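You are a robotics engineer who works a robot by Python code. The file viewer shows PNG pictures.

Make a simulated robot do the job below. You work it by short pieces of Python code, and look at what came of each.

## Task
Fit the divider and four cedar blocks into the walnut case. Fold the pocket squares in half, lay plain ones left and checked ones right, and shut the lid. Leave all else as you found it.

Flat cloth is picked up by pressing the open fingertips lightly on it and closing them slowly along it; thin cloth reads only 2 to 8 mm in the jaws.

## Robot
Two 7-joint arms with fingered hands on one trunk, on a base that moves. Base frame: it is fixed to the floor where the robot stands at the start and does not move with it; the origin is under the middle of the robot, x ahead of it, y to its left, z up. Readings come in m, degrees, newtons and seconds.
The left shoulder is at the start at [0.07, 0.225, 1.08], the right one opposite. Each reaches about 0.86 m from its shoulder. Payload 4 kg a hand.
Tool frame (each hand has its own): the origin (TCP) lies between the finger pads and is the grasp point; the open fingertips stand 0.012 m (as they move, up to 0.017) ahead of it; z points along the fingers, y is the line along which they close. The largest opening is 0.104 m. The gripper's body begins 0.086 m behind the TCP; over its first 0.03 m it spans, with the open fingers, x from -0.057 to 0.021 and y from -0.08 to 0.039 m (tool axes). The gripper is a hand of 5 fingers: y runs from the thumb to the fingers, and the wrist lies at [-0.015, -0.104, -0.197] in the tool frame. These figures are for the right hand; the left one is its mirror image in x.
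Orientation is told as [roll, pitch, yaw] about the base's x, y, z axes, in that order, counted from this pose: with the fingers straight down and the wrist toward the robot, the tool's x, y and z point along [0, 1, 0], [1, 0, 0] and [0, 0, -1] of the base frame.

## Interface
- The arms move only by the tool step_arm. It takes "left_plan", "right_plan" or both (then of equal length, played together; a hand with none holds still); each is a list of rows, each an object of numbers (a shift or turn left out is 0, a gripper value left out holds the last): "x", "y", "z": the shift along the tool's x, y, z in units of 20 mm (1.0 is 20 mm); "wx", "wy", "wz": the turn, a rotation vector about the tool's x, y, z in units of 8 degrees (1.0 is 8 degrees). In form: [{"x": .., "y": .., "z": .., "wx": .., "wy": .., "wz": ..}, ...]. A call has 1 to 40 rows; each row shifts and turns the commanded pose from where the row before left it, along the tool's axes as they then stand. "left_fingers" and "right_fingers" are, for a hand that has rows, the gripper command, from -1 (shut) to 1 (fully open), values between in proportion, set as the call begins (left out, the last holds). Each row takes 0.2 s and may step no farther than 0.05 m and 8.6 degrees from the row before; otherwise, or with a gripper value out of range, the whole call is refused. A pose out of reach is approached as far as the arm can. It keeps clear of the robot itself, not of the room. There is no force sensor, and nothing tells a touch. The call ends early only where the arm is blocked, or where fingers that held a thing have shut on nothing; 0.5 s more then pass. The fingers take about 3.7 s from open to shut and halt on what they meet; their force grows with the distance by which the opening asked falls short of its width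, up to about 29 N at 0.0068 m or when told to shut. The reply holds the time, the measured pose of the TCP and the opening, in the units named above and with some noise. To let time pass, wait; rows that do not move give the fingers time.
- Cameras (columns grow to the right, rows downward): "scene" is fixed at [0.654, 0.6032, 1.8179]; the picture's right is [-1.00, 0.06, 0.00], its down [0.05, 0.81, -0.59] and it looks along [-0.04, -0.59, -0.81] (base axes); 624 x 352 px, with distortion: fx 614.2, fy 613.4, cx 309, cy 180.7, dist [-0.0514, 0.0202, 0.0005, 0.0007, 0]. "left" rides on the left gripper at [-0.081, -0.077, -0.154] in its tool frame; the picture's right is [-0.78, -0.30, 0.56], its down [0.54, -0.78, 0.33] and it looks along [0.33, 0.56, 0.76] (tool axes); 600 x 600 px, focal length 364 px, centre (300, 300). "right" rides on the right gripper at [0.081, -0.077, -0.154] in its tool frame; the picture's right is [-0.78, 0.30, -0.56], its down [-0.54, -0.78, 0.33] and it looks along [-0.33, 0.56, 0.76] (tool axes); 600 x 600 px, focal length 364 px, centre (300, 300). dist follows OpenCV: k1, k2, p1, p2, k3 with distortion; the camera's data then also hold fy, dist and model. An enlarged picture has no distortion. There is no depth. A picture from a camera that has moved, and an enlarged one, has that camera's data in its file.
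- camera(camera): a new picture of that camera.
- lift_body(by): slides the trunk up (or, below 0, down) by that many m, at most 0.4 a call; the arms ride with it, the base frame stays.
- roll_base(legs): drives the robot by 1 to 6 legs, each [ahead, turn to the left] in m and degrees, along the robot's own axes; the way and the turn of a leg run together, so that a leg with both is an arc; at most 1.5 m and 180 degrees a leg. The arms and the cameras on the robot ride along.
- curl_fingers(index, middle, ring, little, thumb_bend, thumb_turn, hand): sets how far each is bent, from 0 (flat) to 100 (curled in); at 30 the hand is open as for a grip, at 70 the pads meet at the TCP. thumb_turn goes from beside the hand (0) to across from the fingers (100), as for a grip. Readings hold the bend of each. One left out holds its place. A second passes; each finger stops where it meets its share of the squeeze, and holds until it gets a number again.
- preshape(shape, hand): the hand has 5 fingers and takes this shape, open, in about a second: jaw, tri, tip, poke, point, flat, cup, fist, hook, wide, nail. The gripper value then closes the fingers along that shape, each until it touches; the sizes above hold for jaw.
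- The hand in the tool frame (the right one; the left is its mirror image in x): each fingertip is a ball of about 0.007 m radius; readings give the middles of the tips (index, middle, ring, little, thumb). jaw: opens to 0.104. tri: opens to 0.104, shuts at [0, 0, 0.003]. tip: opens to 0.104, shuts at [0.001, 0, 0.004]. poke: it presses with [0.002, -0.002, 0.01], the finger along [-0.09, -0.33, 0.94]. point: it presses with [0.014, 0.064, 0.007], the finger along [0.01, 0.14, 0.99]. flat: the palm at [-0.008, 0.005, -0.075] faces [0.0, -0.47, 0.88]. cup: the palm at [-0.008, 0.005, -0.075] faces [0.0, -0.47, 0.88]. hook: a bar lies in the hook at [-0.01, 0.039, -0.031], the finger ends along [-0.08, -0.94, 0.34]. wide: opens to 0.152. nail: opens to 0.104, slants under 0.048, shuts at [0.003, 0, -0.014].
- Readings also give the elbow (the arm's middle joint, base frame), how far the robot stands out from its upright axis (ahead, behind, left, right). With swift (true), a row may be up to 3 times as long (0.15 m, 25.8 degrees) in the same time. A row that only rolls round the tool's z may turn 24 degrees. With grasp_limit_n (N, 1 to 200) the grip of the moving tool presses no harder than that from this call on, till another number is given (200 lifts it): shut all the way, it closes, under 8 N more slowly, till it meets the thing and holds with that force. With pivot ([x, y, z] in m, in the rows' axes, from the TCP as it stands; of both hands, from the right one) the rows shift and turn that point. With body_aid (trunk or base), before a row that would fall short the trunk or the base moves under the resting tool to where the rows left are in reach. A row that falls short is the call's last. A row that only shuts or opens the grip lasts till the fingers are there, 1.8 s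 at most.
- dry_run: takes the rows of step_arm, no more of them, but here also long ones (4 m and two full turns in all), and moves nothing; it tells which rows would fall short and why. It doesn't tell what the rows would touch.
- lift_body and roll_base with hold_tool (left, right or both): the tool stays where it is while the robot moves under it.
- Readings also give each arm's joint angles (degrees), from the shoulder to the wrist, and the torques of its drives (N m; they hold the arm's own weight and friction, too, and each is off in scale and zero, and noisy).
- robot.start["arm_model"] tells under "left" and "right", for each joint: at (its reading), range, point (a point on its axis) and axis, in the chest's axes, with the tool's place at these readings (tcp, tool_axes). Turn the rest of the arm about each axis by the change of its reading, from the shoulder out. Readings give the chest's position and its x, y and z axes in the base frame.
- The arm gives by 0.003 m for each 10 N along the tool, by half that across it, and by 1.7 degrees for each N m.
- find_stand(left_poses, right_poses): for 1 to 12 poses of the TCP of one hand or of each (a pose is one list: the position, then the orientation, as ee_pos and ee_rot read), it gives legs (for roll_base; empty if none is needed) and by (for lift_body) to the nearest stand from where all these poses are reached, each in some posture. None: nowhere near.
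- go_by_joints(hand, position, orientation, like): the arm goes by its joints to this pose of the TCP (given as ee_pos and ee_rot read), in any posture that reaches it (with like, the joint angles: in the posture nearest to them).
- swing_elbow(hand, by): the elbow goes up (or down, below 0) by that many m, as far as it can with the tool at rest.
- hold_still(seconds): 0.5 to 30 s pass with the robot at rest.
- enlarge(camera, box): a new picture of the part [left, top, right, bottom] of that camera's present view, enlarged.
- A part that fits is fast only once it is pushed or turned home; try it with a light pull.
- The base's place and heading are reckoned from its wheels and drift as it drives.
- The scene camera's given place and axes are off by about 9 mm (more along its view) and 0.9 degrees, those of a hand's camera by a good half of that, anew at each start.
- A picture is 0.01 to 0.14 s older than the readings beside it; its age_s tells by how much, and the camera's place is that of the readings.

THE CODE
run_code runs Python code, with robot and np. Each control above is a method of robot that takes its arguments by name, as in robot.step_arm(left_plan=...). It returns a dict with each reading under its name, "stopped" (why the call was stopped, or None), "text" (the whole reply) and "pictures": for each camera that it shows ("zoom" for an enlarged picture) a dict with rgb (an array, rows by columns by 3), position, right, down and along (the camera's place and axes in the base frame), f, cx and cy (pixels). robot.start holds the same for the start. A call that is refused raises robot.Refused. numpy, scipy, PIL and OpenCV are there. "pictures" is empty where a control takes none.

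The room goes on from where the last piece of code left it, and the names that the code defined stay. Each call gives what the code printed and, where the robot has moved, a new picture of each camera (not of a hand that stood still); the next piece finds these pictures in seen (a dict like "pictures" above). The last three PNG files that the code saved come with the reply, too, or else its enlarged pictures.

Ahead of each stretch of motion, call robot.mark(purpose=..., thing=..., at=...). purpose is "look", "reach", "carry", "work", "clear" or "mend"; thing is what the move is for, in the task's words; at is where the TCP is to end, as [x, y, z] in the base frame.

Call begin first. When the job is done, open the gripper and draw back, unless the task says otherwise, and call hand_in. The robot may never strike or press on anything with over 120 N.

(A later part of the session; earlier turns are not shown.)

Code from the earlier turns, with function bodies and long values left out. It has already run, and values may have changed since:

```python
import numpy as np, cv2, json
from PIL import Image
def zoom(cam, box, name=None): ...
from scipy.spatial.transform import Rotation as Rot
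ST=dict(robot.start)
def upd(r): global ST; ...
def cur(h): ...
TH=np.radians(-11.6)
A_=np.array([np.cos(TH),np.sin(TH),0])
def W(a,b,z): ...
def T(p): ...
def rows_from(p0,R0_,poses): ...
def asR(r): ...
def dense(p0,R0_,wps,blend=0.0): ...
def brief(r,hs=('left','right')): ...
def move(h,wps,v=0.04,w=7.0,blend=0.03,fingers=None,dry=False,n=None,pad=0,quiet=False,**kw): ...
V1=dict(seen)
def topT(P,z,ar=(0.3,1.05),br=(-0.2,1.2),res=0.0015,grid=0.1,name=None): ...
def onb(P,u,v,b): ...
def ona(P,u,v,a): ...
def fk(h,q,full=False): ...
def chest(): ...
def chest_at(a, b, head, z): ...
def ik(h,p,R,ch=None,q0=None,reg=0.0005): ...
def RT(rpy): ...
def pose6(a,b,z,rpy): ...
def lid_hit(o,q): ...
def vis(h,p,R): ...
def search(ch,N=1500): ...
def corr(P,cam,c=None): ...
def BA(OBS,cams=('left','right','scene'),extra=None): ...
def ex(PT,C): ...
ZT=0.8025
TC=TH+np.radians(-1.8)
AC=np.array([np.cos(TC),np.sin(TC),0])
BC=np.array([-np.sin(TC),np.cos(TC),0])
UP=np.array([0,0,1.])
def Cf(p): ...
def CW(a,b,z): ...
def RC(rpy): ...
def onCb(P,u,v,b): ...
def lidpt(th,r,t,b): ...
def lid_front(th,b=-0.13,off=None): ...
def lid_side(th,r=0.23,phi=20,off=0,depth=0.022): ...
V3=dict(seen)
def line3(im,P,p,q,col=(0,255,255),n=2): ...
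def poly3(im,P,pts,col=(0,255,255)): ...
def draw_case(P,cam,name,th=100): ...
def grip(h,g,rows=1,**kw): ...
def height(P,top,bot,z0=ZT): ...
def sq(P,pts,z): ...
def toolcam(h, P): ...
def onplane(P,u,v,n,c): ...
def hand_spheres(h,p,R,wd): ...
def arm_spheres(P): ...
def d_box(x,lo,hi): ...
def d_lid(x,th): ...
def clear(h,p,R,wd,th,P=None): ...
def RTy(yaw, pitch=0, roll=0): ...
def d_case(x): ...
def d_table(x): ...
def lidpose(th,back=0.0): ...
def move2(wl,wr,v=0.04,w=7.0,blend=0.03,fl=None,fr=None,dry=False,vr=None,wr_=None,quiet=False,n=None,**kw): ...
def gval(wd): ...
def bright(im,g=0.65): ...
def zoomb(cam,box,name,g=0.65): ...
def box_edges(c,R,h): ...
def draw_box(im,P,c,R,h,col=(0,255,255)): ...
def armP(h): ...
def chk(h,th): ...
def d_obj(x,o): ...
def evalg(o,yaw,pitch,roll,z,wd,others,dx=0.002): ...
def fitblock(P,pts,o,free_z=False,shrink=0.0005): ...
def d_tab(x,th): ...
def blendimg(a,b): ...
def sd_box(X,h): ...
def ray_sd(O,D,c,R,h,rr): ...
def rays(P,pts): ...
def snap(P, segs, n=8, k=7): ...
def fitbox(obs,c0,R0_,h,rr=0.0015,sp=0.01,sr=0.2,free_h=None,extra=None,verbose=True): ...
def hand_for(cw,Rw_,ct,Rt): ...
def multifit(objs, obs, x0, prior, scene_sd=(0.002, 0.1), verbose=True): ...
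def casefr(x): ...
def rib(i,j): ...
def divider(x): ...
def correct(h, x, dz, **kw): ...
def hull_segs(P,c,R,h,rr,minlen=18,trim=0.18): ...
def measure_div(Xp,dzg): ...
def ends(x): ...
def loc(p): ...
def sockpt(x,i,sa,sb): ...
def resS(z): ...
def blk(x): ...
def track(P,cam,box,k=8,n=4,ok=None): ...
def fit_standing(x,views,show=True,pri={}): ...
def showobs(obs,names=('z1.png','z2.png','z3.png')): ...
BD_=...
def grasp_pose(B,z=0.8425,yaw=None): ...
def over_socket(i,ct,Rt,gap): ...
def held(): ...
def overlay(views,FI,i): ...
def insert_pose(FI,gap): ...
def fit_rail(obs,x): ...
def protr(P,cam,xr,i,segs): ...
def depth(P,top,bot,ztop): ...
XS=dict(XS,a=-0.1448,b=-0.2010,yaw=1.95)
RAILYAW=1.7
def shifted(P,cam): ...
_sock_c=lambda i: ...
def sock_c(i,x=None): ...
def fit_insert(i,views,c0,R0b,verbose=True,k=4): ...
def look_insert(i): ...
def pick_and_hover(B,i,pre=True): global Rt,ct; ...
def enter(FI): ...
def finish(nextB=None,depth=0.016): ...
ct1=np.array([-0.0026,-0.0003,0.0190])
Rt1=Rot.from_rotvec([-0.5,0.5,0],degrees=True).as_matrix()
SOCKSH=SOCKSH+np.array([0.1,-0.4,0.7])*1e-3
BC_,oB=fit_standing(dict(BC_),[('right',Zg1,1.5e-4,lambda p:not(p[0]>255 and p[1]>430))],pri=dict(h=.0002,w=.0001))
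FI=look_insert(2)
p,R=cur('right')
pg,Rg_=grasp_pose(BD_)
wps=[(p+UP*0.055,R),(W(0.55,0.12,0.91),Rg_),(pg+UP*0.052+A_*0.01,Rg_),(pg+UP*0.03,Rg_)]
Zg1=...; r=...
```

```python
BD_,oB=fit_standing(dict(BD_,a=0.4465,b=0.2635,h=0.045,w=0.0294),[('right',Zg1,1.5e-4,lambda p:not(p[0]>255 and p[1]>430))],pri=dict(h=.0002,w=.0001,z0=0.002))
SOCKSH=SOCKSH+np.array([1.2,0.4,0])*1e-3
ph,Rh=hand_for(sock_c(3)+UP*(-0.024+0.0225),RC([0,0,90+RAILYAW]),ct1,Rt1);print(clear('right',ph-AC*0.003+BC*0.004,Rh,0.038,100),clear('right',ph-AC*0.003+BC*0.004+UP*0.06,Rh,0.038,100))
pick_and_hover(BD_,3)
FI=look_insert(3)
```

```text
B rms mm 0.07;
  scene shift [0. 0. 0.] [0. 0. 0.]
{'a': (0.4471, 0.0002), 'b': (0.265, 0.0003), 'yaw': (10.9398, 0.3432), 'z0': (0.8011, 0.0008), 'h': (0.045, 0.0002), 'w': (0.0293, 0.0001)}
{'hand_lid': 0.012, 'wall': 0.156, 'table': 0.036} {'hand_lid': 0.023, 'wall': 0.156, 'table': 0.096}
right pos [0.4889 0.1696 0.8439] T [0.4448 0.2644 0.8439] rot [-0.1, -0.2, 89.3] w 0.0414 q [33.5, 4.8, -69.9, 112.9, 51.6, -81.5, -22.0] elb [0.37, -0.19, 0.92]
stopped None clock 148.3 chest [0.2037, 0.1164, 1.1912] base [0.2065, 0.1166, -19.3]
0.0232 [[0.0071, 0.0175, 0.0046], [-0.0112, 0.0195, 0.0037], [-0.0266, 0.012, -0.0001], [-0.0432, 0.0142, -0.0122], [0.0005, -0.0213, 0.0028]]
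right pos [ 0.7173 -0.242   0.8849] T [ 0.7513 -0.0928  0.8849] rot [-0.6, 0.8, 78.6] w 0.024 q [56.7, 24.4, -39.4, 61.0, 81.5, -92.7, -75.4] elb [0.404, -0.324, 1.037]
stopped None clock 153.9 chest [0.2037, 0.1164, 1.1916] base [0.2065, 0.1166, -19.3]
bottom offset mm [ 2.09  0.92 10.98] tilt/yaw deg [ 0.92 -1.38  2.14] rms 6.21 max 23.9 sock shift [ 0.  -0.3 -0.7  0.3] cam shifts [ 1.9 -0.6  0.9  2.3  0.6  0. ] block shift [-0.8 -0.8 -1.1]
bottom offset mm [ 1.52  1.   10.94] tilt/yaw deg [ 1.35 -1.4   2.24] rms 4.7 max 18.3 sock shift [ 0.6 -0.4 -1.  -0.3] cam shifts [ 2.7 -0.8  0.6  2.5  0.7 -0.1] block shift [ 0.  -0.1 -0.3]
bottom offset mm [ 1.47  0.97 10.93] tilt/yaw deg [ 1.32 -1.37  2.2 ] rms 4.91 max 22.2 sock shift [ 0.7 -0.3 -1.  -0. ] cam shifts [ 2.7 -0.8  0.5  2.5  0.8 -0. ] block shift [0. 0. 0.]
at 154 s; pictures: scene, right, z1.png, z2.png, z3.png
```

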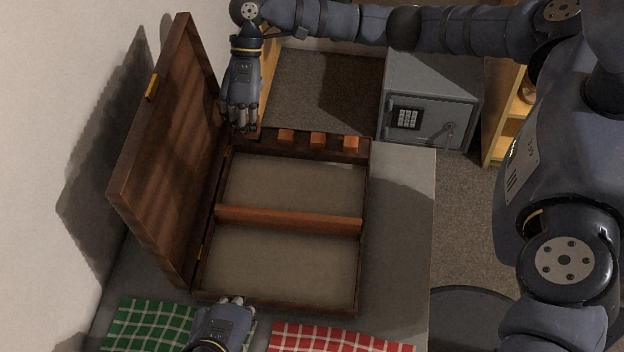

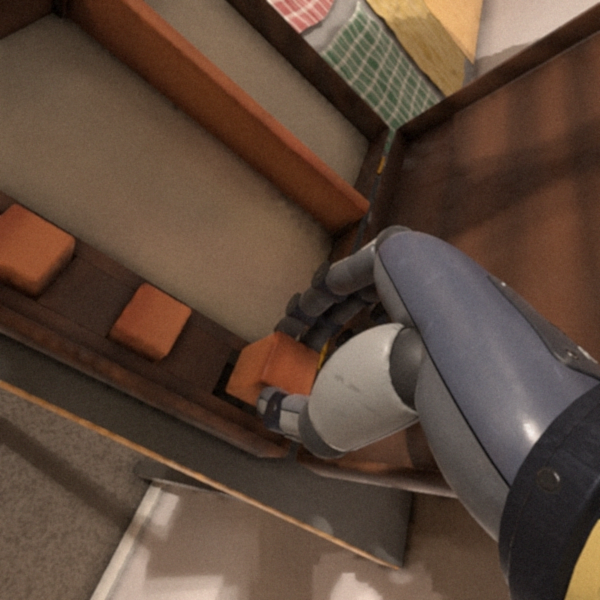

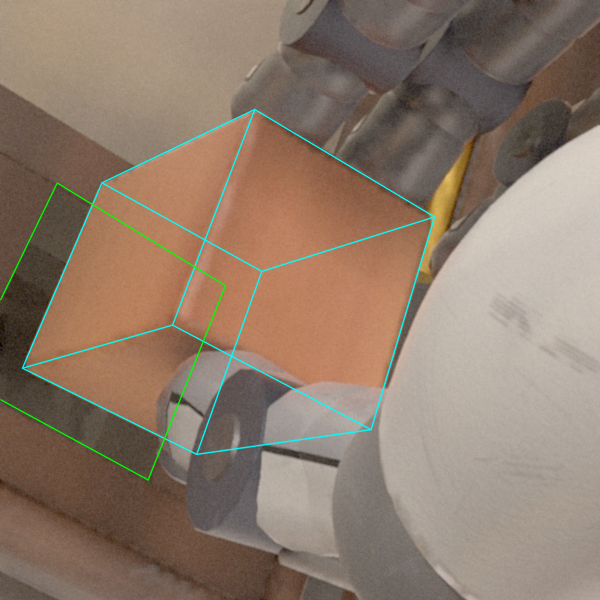

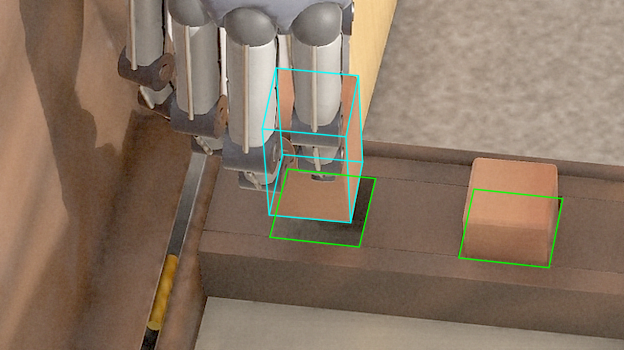

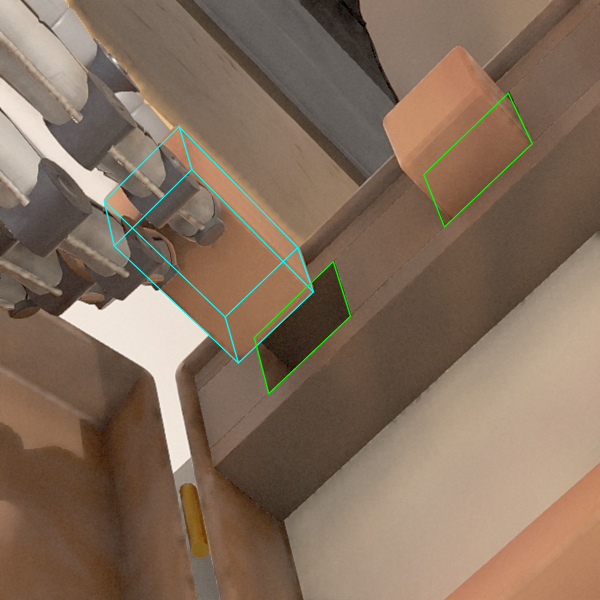

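```python
pa,Ra,lag=enter(FI)
Zq=zoomb('left',[175,100,275,200],'z3.png',0.55)
```

```text
lag 0.0004 [[0.0059, 0.018, 0.0046], [-0.0113, 0.0186, 0.0044], [-0.0266, 0.012, -0.0001], [-0.0432, 0.0142, -0.0122], [-0.0002, -0.0223, 0.0027]]
at 155 s; pictures: scene, right, z1.png, z3.png
```

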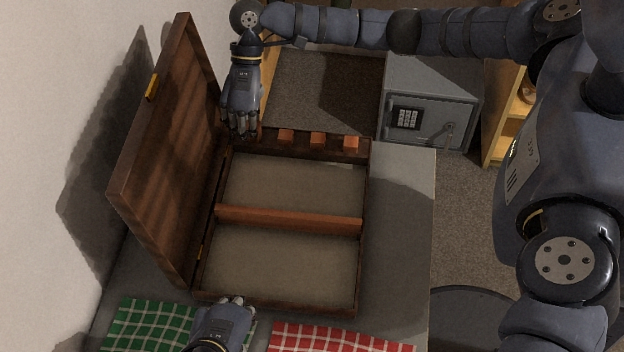

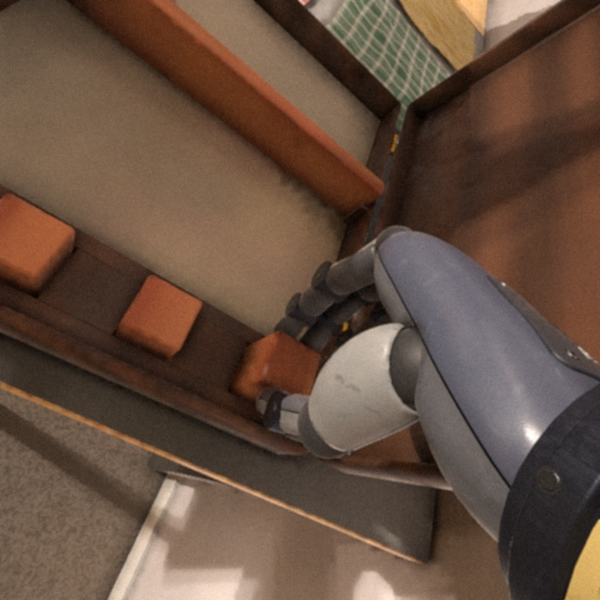

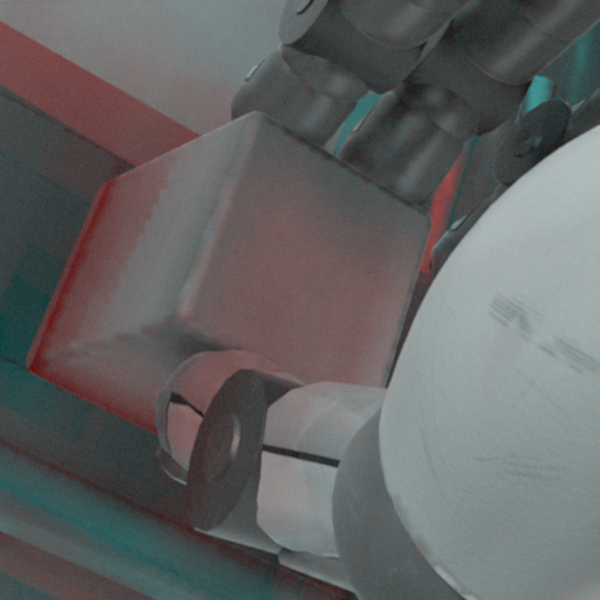

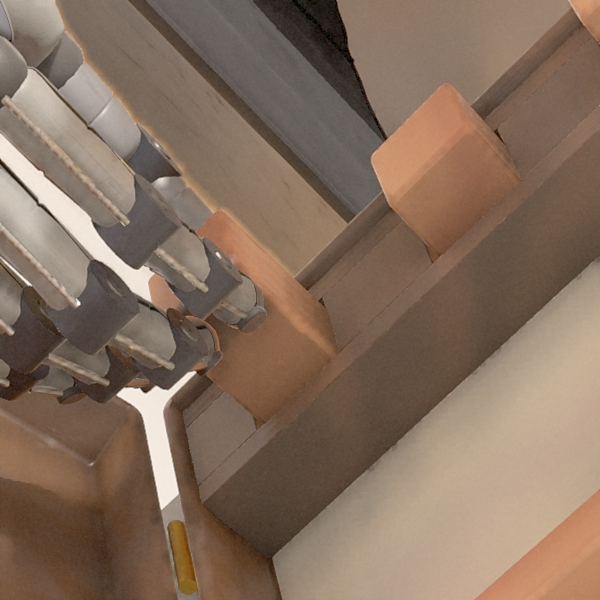

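```python
finish()
p,R=cur('right')
r=move('right',[(p+UP*0.045,R),(p+UP*0.075-AC*0.06+BC*0.03,R)],v=0.028,blend=0.02)
V11={'left':robot.camera(camera='left')['pictures']['left']}
topT(corr(V11['left'],'left'),0.804,ar=(0.36,0.76),br=(0.25,0.62),res=0.0006,grid=0.05,name='z1.png')
topT(corr(V1['left'],'left'),0.804,ar=(0.36,0.98),br=(0.27,0.88),res=0.0008,grid=0.05,name='z2.png')
topT(corr(V3['left'],'left'),0.804,ar=(0.36,0.98),br=(0.27,0.88),res=0.0008,grid=0.05,name='z3.png');
```

```text
right pos [ 0.7169 -0.2423  0.8504] T [ 0.751  -0.0932  0.8504] rot [0.7, 2.1, 76.7] w 0.024 q [54.8, 23.3, -40.4, 58.2, 79.4, -89.9, -76.0] elb [0.403, -0.317, 1.027]
stopped None clock 156.7 chest [0.2038, 0.1163, 1.1916] base [0.2065, 0.1166, -19.3]
lag 1.1102230246251565e-16 [17.7, 1.58, 5.95, 3.86, 0.78, -0.01, 0.08]
right pos [ 0.6654 -0.1988  0.9254] T [ 0.6918 -0.0609  0.9254] rot [1.1, 2.2, 76.3] w 0.0358 q [51.3, 29.4, -37.2, 84.1, 82.3, -95.6, -56.4] elb [0.372, -0.341, 1.021]
stopped None clock 159.6 chest [0.2038, 0.1163, 1.1916] base [0.2065, 0.1166, -19.3]
at 160 s; pictures: scene, right, z1.png, z2.png, z3.png
```

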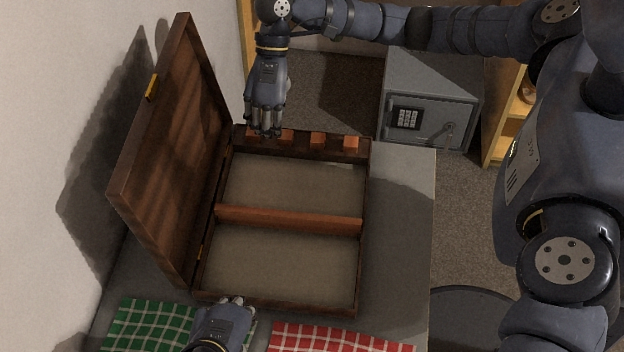

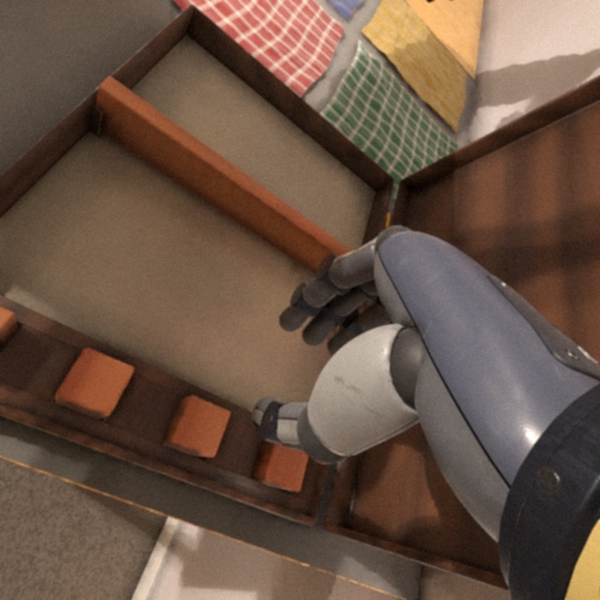

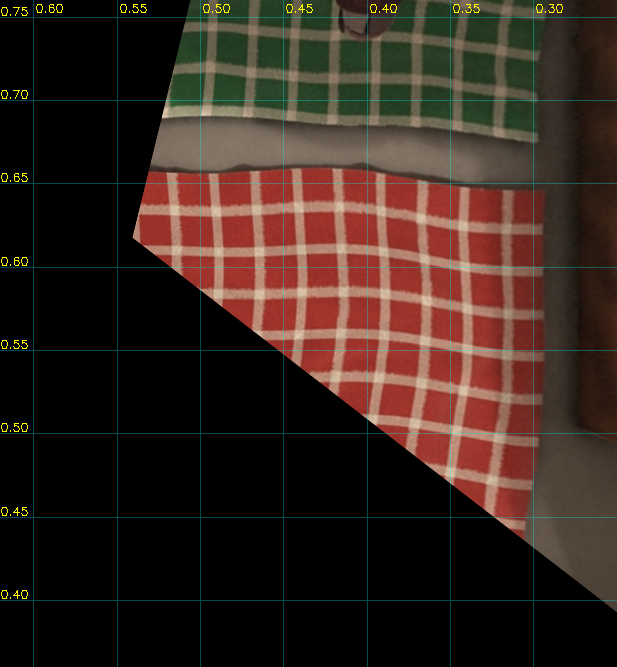

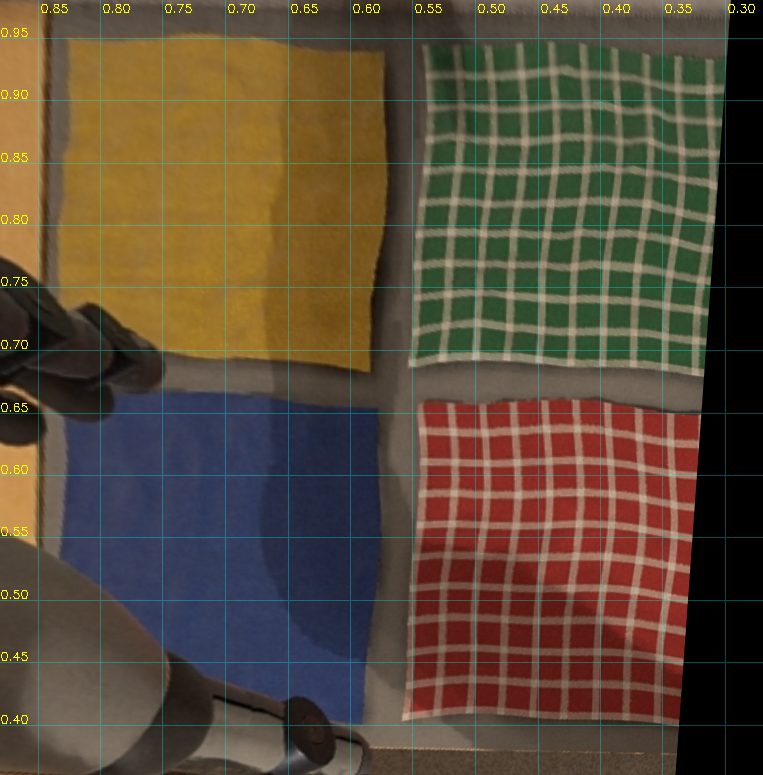

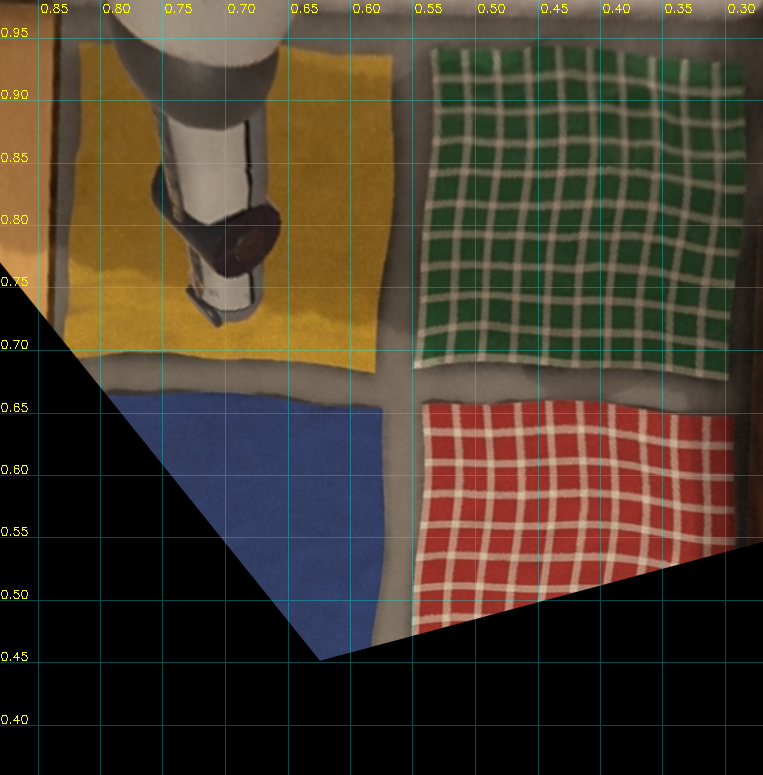

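```python
# the case's present frame
def case_frame(x):
    R=Rot.from_euler('z',TC+np.radians(RAILYAW)).as_matrix();rc=sockpt(x,1.5,0,0)
    o=rc+R@np.array([0.0005,0.1937,0]);o[2]=0;return o,R
KO,KR=case_frame(XS)
def KW(a,b,z): return KO+KR@np.array([a,b,z])
def Kf(p): return KR.T@(np.array(p)-KO)
KYAW=np.degrees(TC-TH)+RAILYAW
print('case centre',T(KO),KYAW)
def pair(c,yaw,z,near=-0.092,far=0.076,tilt=0,farhand='left'):
    # c: middle of the fold line (base frame); yaw: its direction in the table frame; tilt>0: fingertips trail to the left
    d=Rot.from_euler('z',TH+np.radians(yaw)).as_matrix()[:,0];c=np.array([c[0],c[1],z])
    Tt=Rot.from_rotvec(d*np.radians(tilt)).as_matrix()
    ol,or_=(far,near) if farhand=='left' else (near,far)
    return (c+d*ol,Tt@RTy(yaw-90)),(c+d*or_,Tt@RTy(yaw+90))
RED=W(0.529,0.4237,0);REDY=-3.9
seq=[pair(RED,REDY,0.87),pair(RED,REDY,0.813),pair(RED+A_*0.02,REDY,0.90),pair(W(0.60,0.36,0),-2,0.95),pair(KW(0,0.0,0),KYAW,0.95),pair(KW(0,-0.05,0),KYAW,0.91),pair(KW(0,-0.125,0),KYAW,0.835)]
r=move2([(W(0.64,0.42,0.93),seq[0][0][1])]+[s[0] for s in seq],[(W(0.53,0.2,0.935),seq[0][1][1])]+[s[1] for s in seq],dry=True,v=0.05,n=40)
pl,Rl=cur('left');pr,Rr=cur('right')
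rl=rows_from(pl,Rl,[(W(0.64,0.42,0.93),seq[0][0][1])]+[s[0] for s in seq]);rr=rows_from(pr,Rr,[(W(0.53,0.2,0.935),seq[0][1][1])]+[s[1] for s in seq])
print(robot.dry_run(left_plan=rl,right_plan=rr)['text'])
```

```text
case centre [0.6496 0.0997 0.    ] -0.09999999999999942
40 right hand would fall short: row 19 (row 19: the arm would meet the robot's body; short by 0.02 m and 0.0 degrees; another posture of the arm reaches the last pose; with body_aid the robot looks for a place from which the rows are in reach)
left fingertips at the last pose, as now bent (base frame): [[0.692, -0.211, 0.83], [0.709, -0.213, 0.831], [0.726, -0.217, 0.835], [0.74, -0.222, 0.848], [0.715, -0.128, 0.832]]
right fingertips at the last pose, as now bent (base frame): [[0.541, -0.11, 0.831], [0.557, -0.113, 0.831], [0.573, -0.117, 0.835], [0.588, -0.118, 0.847], [0.536, -0.163, 0.832]]
right hand would fall short: row 2, 3, 4 (row 2: the arm would meet the robot's body; short by 0.02 m and 0.0 degrees; another posture of the arm reaches the last pose; with body_aid the robot looks for a place from which the rows are in reach)
left fingertips at the last pose, as now bent (base frame): [[0.692, -0.211, 0.831], [0.709, -0.213, 0.831], [0.726, -0.217, 0.835], [0.74, -0.222, 0.848], [0.715, -0.128, 0.832]]
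right fingertips at the last pose, as now bent (base frame): [[0.541, -0.11, 0.831], [0.557, -0.113, 0.831], [0.573, -0.117, 0.835], [0.588, -0.118, 0.847], [0.536, -0.163, 0.832]]
at 160 s; pictures: scene
```

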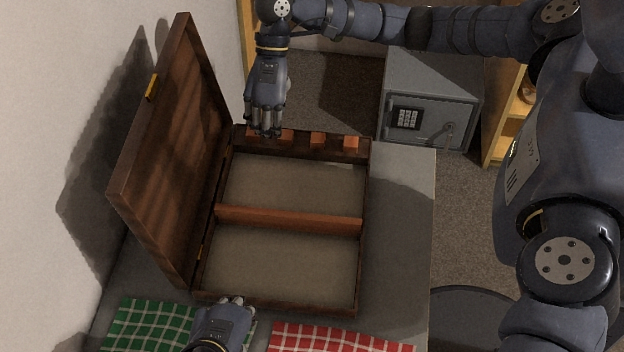

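```python
def dryseq(seq,dz=0,da=0,first=None,show=True):
    sh=-UP*dz-A_*da
    pl,Rl=cur('left');pr,Rr=cur('right')
    L_=[(s[0][0]+sh,s[0][1]) for s in seq];R2=[(s[1][0]+sh,s[1][1]) for s in seq]
    if first: L_=[first[0]]+L_;R2=[first[1]]+R2
    t=robot.dry_run(left_plan=rows_from(pl,Rl,L_),right_plan=rows_from(pr,Rr,R2))['text']
    t='\n'.join(x for x in t.split('\n') if 'fingertips' not in x)
    if show: print(t)
    return t
def redseq(near,far): return [pair(RED,REDY,0.86,near,far),pair(RED,REDY,0.813,near,far),pair(RED+A_*0.01,REDY,0.90,near,far),pair(W(0.60,0.36,0),-2,0.95,near,far),pair(KW(0,0.0,0),KYAW,0.95,near,far),pair(KW(0,-0.05,0),KYAW,0.91,near,far),pair(KW(0,-0.125,0),KYAW,0.835,near,far)]
for near,dz,da in[(-0.075,0,0),(-0.092,0.08,0),(-0.085,0.05,0),(-0.092,0,-0.03)]:
    s_=redseq(near,0.076);print(near,dz,da);dryseq(s_,dz,da,first=((W(0.64,0.42,0.93),s_[0][0][1]),(W(0.53,0.2,0.935),s_[0][1][1])))
```

```text
-0.075 0 0
right hand would fall short: row 2, 3, 4 (row 2: the arm would meet the robot's body; short by 0.016 m and 0.0 degrees; another posture of the arm reaches the last pose; with body_aid the robot looks for a place from which the rows are in reach)
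-0.092 0.08 0
right hand would fall short: row 2, 3, 4 (row 2: the arm would meet the robot's body; short by 0.034 m and 0.0 degrees; another posture of the arm reaches the last pose; with body_aid the robot looks for a place from which the rows are in reach)
-0.085 0.05 0
right hand would fall short: row 2, 3, 4 (row 2: the arm would meet the robot's body; short by 0.023 m and 0.0 degrees; another posture of the arm reaches the last pose; with body_aid the robot looks for a place from which the rows are in reach)
-0.092 0 -0.03
right hand would fall short: row 2, 3, 4 (row 2: the arm would meet the robot's body; short by 0.013 m and 0.0 degrees; another posture of the arm reaches the last pose; with body_aid the robot looks for a place from which the rows are in reach)
at 160 s; pictures: scene
```

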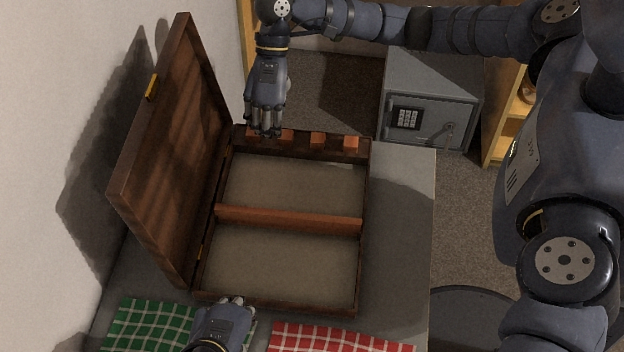

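```python
def xform(seq,dz=0,turn=0,fwd=0):
    c,Rc=chest();Z=Rot.from_euler('z',-turn,degrees=True).as_matrix()
    nb=c+Rot.from_euler('z',turn,degrees=True).as_matrix()@Rc[:,0]*fwd
    return [tuple((Z@(p-nb)+c-UP*dz,Z@asR(R)) for p,R in s) for s in seq]
s_=redseq(-0.092,0.076);f_=[((W(0.64,0.42,0.93),s_[0][0][1]),(W(0.53,0.2,0.935),s_[0][1][1]))]
for dz,turn in[(-0.07,0),(0,8),(0,12),(-0.04,8),(-0.04,12)]:
    print(dz,turn);dryseq(xform(f_+s_,dz,turn))
```

```text
-0.07 0
right hand would fall short: row 2, 3, 4 (row 2: the arm would meet the robot's body; short by 0.009 m and 0.0 degrees; another posture of the arm reaches the last pose; with body_aid the robot looks for a place from which the rows are in reach)
0 8
every row is in reach
0 12
every row is in reach
-0.04 8
every row is in reach
-0.04 12
every row is in reach
at 160 s; pictures: scene
```

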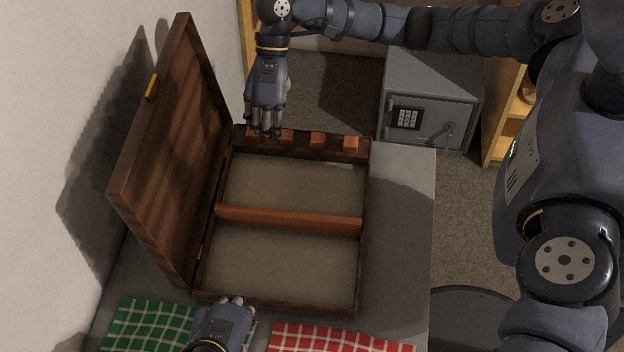

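```python
g=pair(RED,REDY,0.813)
robot.mark(purpose='reach',thing='red checked pocket square',at=[float(x) for x in g[0][0]])
r=upd(robot.roll_base(legs=[[0,9]]));print(r['stopped'],r['robot x, y, heading'],T(ST['chest position']))
h_=pair(RED,REDY,0.855)
wl=[(W(0.615,0.45,0.91),h_[0][1]),h_[0]];wr=[(W(0.54,0.25,0.925),h_[1][1]),(h_[1][0]+UP*0.035,h_[1][1]),h_[1]]
r=move2(wl,wr,dry=True)
assert 'every row' in r['text']
r=move2(wl,wr,fl=gval(0.052),fr=gval(0.052));print(T(ST['right_elbow']),T(ST['left_elbow']))
```

```text
None [0.2058, 0.1163, -9.8] [0.1759 0.1558 1.1916]
15 every row is in reach
left fingertips at the last pose, as now bent (base frame): [[0.659, 0.25, 0.851], [0.676, 0.246, 0.851], [0.692, 0.24, 0.855], [0.706, 0.235, 0.868], [0.688, 0.33, 0.852]]
right fingertips at the last pose, as now bent (base frame): [[0.516, 0.359, 0.852], [0.532, 0.355, 0.852], [0.548, 0.35, 0.856], [0.563, 0.348, 0.868], [0.508, 0.307, 0.853]]
left pos [0.6766 0.2882 0.8545] T [0.6048 0.4184 0.8545] rot [-0.2, 0.2, -105.4] w 0.0509 q [59.2, 65.1, -75.8, 101.7, 110.0, -63.1, -71.0] elb [0.495, 0.59, 1.116]
right pos [0.5144 0.333  0.8552] T [0.4369 0.4296 0.8552] rot [0.3, 0.0, 74.4] w 0.0499 q [53.7, -11.2, -88.5, 95.9, 42.9, -66.2, 20.3] elb [0.503, -0.078, 1.003]
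stopped None clock 164.4 chest [0.2036, 0.1163, 1.1921] base [0.2058, 0.1163, -9.8]
[0.5084 0.0247 1.003 ] [0.3663 0.6775 1.116 ]
at 164 s; pictures: scene, right, left
```

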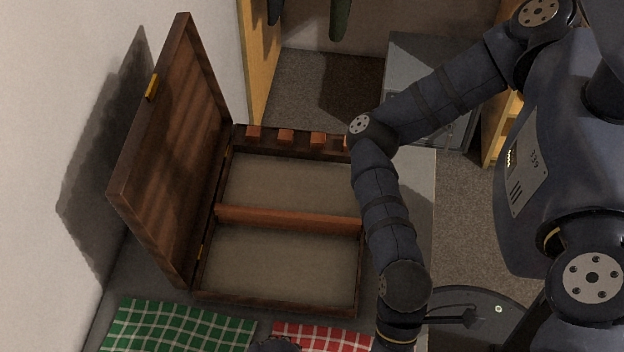

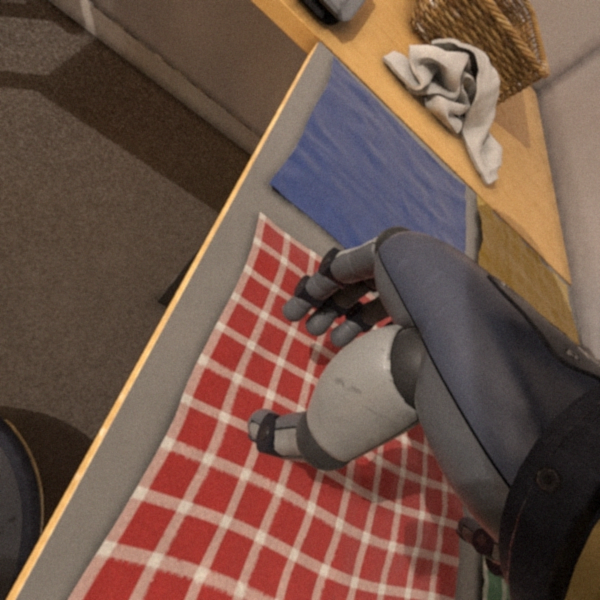

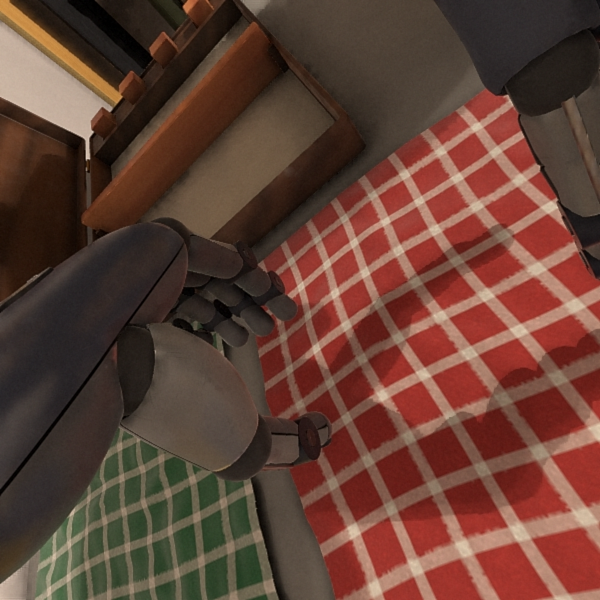

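```python
V12=dict(seen)
def toppts(P,cam,z,ar,br,res,pts,name):
    im=topT(corr(P,cam),z,ar=ar,br=br,res=res,grid=0.05)
    for p in pts:
        t=T(p);cv2.drawMarker(im,(int(round((br[1]-t[1])/res)),int(round((ar[1]-t[0])/res))),(0,255,0),cv2.MARKER_CROSS,14,2)
    if name: Image.fromarray(im).save(name)
    return im
pts=[cur('left')[0],cur('right')[0]]
toppts(V12['left'],'left',0.804,(0.37,0.70),(0.27,0.60),0.0005,pts,'z1.png');toppts(V12['right'],'right',0.804,(0.37,0.70),(0.27,0.60),0.0005,pts,'z2.png');
```

```text
at 164 s; pictures: z1.png, z2.png
```

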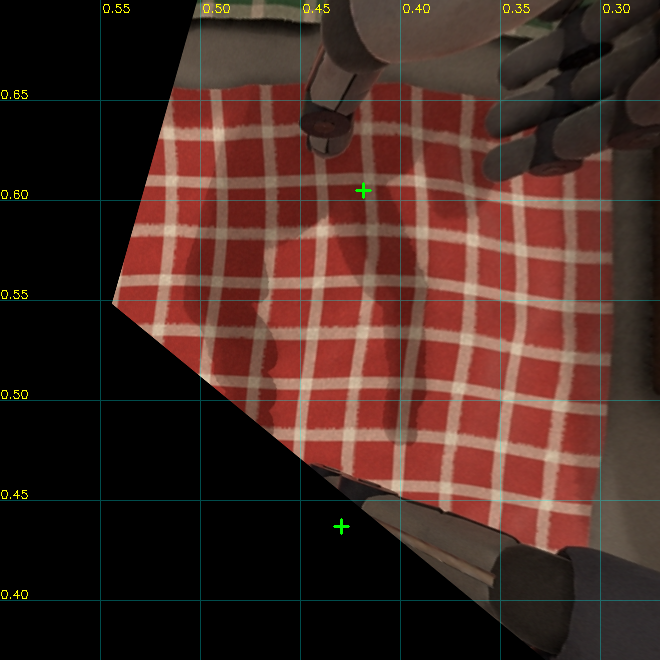

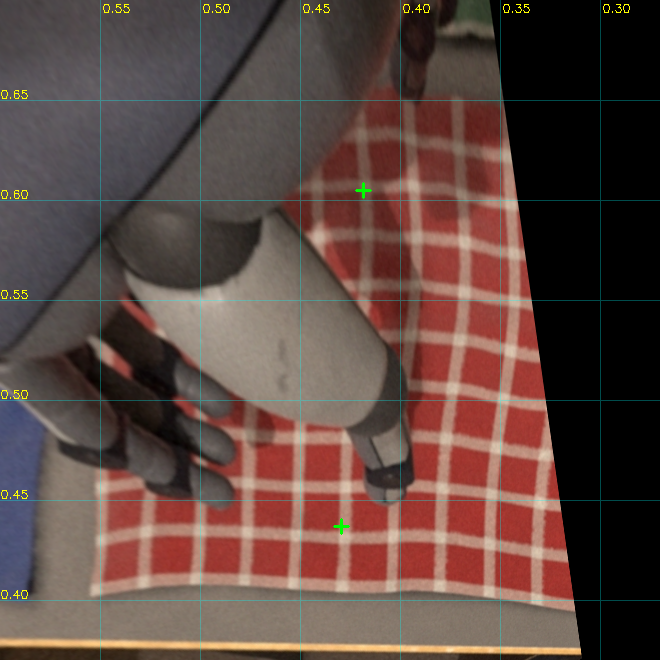

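```python
t0=(ST['left_joint torques'],ST['right_joint torques'])
g=pair(RED,REDY,0.8125)
m=pair(RED,REDY,0.822)
r=move2([m[0]],[m[1]],v=0.016);t1=(r['left_joint torques'],r['right_joint torques'])
r=move2([g[0]],[g[1]],v=0.004);print(t1);print(r['left_joint torques'],r['right_joint torques']);print(r['left_fingertips'],r['right_fingertips'])
```

```text
left pos [0.6764 0.2888 0.8218] T [0.6045 0.4189 0.8218] rot [-0.2, 0.2, -105.4] w 0.0509 q [55.9, 63.5, -76.5, 98.9, 109.0, -60.5, -73.9] elb [0.497, 0.585, 1.104]
right pos [0.5154 0.3331 0.8222] T [0.4379 0.4299 0.8222] rot [-0.2, -0.1, 74.5] w 0.0499 q [51.0, -10.5, -91.0, 93.1, 40.1, -62.4, 19.0] elb [0.493, -0.081, 0.99]
stopped None clock 165.5 chest [0.2038, 0.1166, 1.1921] base [0.2058, 0.1163, -9.8]
left pos [0.677  0.2876 0.8126] T [0.6053 0.4179 0.8126] rot [0.4, -0.3, -105.9] w 0.0509 q [54.7, 62.9, -76.4, 97.9, 109.1, -59.6, -75.8] elb [0.497, 0.583, 1.099]
right pos [0.5152 0.3327 0.8126] T [0.4378 0.4295 0.8126] rot [-0.2, -0.1, 74.5] w 0.0499 q [50.2, -10.3, -91.6, 92.3, 39.5, -61.3, 18.7] elb [0.49, -0.082, 0.986]
stopped None clock 166.5 chest [0.2038, 0.1165, 1.1921] base [0.2058, 0.1163, -9.8]
([12.89, 6.69, 6.61, 2.36, 0.56, 0.37, 0.06], [10.25, -7.55, 6.94, 3.82, -0.22, 0.72, 0.04])
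[12.46, 6.95, 6.21, 1.97, 0.59, 0.26, 0.03] [10.76, -6.66, 6.77, 3.81, -0.11, 0.64, -0.05]
[[-0.0065, 0.0316, 0.0033], [0.0115, 0.0331, 0.0041], [0.0273, 0.0331, 0.0001], [0.0424, 0.0357, -0.0122], [0.0002, -0.034, 0.0026]] [[0.0064, 0.0328, 0.0042], [-0.0113, 0.0328, 0.0036], [-0.0264, 0.0333, 0.0003], [-0.0419, 0.0352, -0.0125], [-0.0004, -0.0344, 0.003]]
at 167 s; pictures: scene, right, left
```

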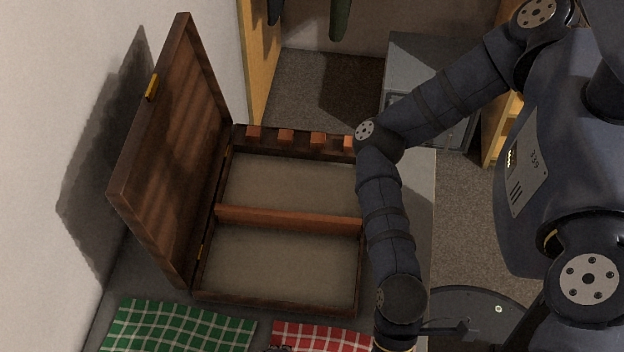

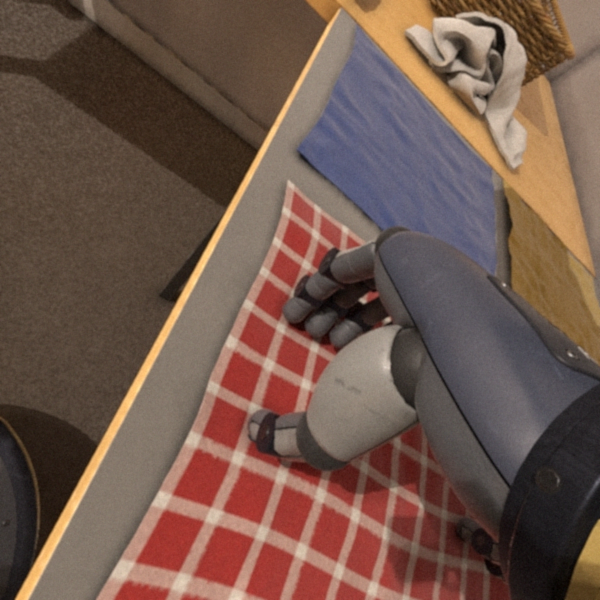

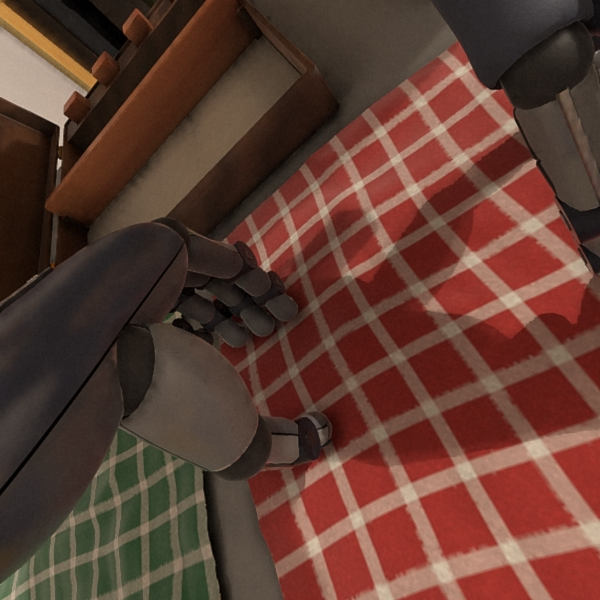

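```python
def both_rows(d,n=1,**kw):
    a={}
    for h in('left','right'):
        p,R=cur(h);dd=d[h] if isinstance(d,dict) else d;v=R.T@np.array(dd,float)/0.02/n
        a[h+'_plan']=[dict(x=float(v[0]),y=float(v[1]),z=float(v[2]))]*n
    return upd(robot.step_arm(**a,**kw))
r=both_rows(-UP*0.003,2);print(r['left_ee_pos'],r['right_ee_pos'],r['left_ee_rot'],r['right_ee_rot'])
print(r['left_joint torques'],r['right_joint torques']);print(r['left_fingertips'],r['right_fingertips'])
Zc1=zoomb('left',[205,270,385,460],'z1.png')
```

```text
[0.6771, 0.2876, 0.8118] [0.5146, 0.3332, 0.8118] [0.5, -0.1, -105.8] [-0.2, -0.2, 74.4]
[11.65, 6.45, 5.25, 1.97, 0.17, 0.41, 0.02] [10.19, -6.86, 5.69, 2.92, 0.03, 0.24, 0.02]
[[-0.0065, 0.0316, 0.0033], [0.0111, 0.032, 0.0039], [0.0273, 0.0331, 0.0001], [0.0424, 0.0357, -0.0122], [0.0002, -0.034, 0.0026]] [[0.0066, 0.032, 0.0046], [-0.0113, 0.0328, 0.0036], [-0.0264, 0.0333, 0.0003], [-0.0419, 0.0352, -0.0125], [-0.001, -0.0333, 0.0034]]
at 167 s; pictures: scene, z1.png
```

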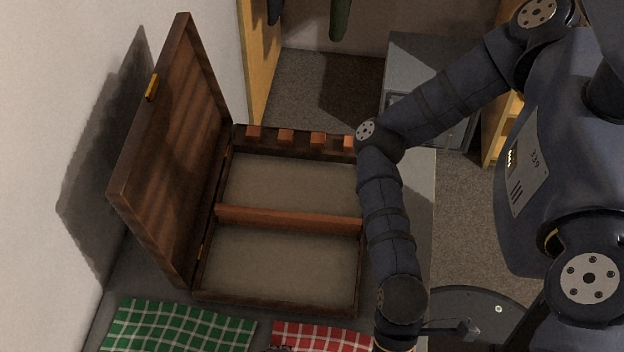

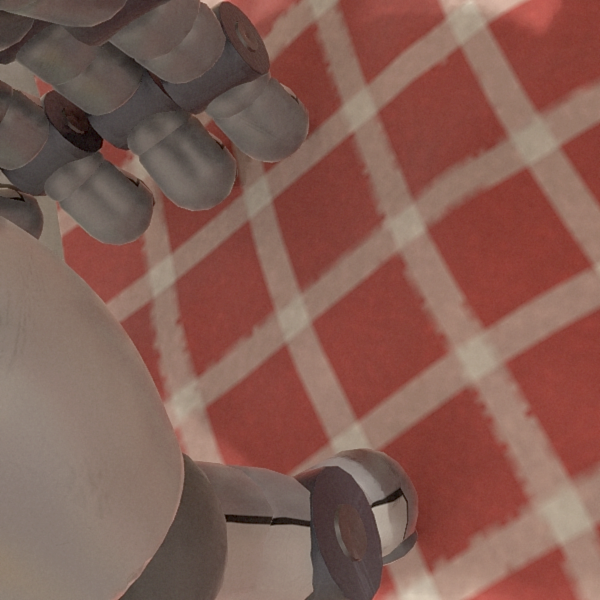

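```python
robot.mark(purpose='work',thing='red checked pocket square',at=[float(x) for x in cur('left')[0]])
z=[dict(x=0.)]*10
r=upd(robot.step_arm(left_plan=z,right_plan=z,left_fingers=-1,right_fingers=-1,grasp_limit_n=7));brief(r)
print(r['left_joint torques'],r['right_joint torques']);print(r['left_fingertips'],r['right_fingertips'])
```

```text
left pos [0.6772 0.2869 0.8127] T [0.6057 0.4172 0.8127] rot [0.5, -0.6, -105.8] w 0.0 q [54.5, 62.8, -76.2, 97.8, 109.3, -59.5, -76.0] elb [0.497, 0.583, 1.098]
right pos [0.5146 0.3338 0.8116] T [0.437  0.4305 0.8116] rot [-0.2, 0.0, 74.5] w 0.0002 q [50.0, -10.4, -91.7, 92.1, 39.4, -61.3, 18.7] elb [0.49, -0.081, 0.985]
stopped stopped in row 2 (left hand): the held thing left the tool; the commanded pose is now the measured one clock 171.3 chest [0.2037, 0.1166, 1.192] base [0.2058, 0.1163, -9.8]
[12.59, 6.53, 6.49, 1.85, 0.51, 0.27, 0.0] [10.64, -6.82, 6.32, 3.55, -0.02, 0.52, -0.04]
[[-0.0061, 0.0095, 0.003], [0.0108, 0.0001, 0.0041], [0.0288, 0.0, -0.0001], [0.0432, 0.0021, -0.0127], [-0.0016, -0.0017, 0.0026]] [[0.0063, 0.0004, 0.0032], [-0.0099, 0.0004, 0.0029], [-0.0268, -0.0002, -0.0005], [-0.0424, 0.002, -0.0123], [0.0001, -0.0128, 0.0019]]
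at 172 s; pictures: scene, right, left
```

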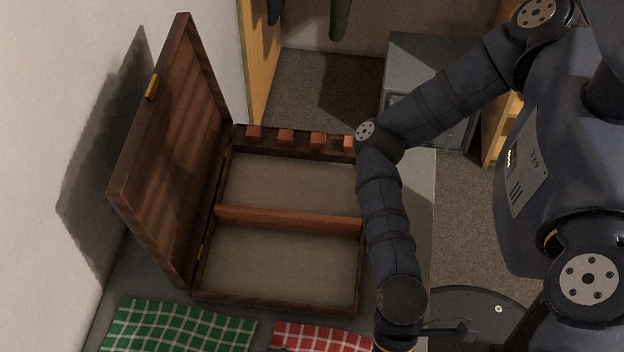

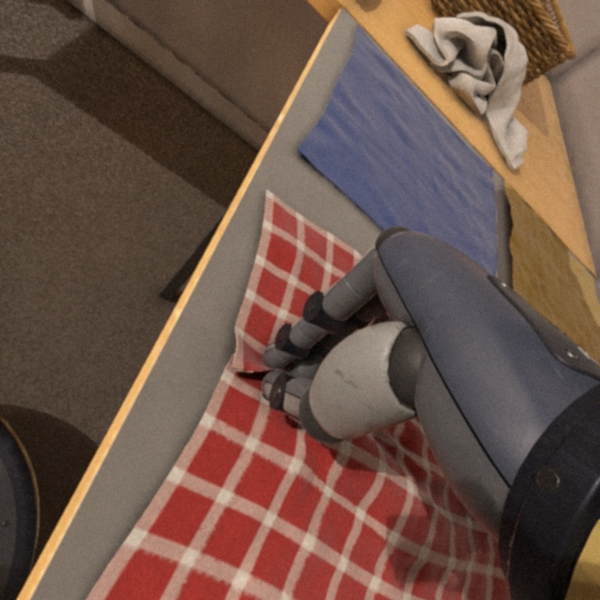

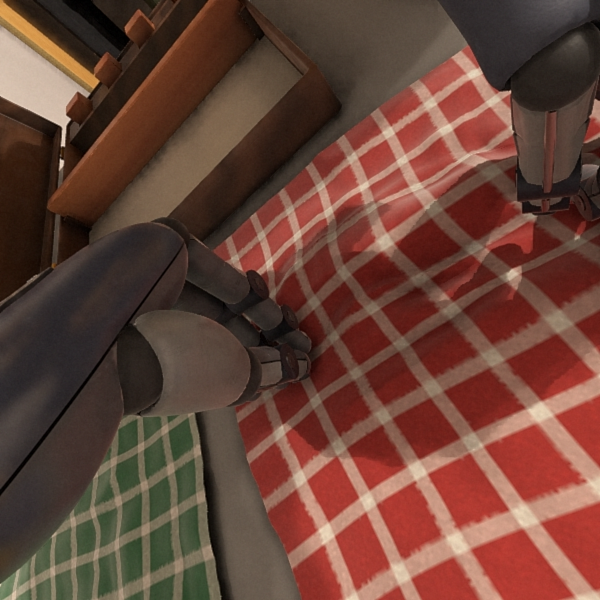

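```python
V13=dict(seen)
Zc2=zoomb('right',[210,290,360,440],'z1.png')
Zc3=zoomb('left',[200,260,400,460],'z2.png')
toppts(V13['left'],'left',0.803,(0.37,0.70),(0.27,0.60),0.0005,[cur('left')[0],cur('right')[0]],'z3.png');print(ST['left_bend'],ST['right_bend'])
```

```text
[68.0, 71.0, 72.0, 72.0, 70.0, 100.0] [71.0, 71.0, 72.0, 72.0, 65.0, 100.0]
at 174 s; pictures: z1.png, z2.png, z3.png
```

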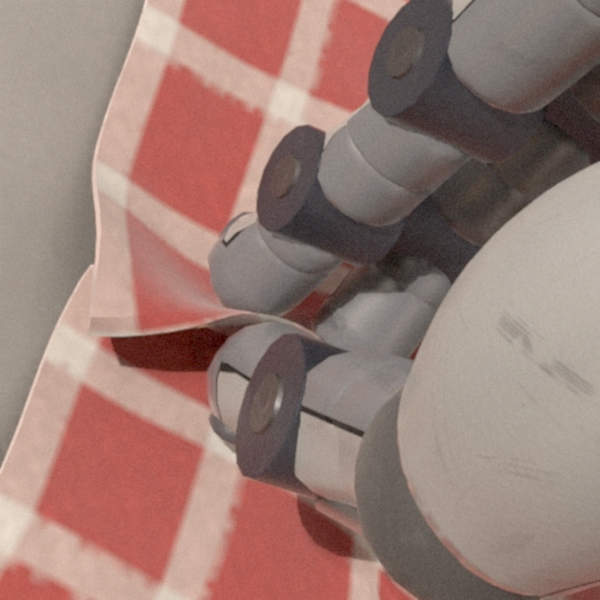

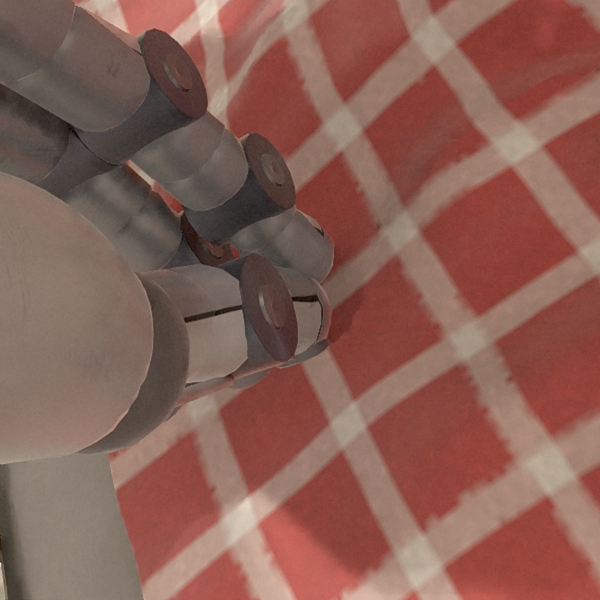

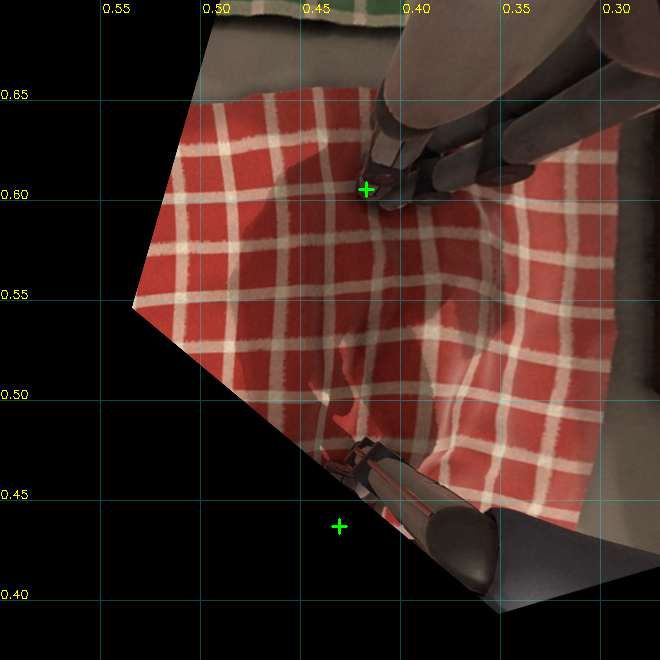

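```python
toppts(V13['right'],'right',0.802,(0.37,0.60),(0.27,0.60),0.0004,[cur('left')[0],cur('right')[0]],'z1.png');
Zc4=zoomb('right',[170,170,400,470],'z2.png')
Zc5=zoomb('scene',[250,300,420,352],'z3.png')
```

```text
at 177 s; pictures: z1.png, z2.png, z3.png
```

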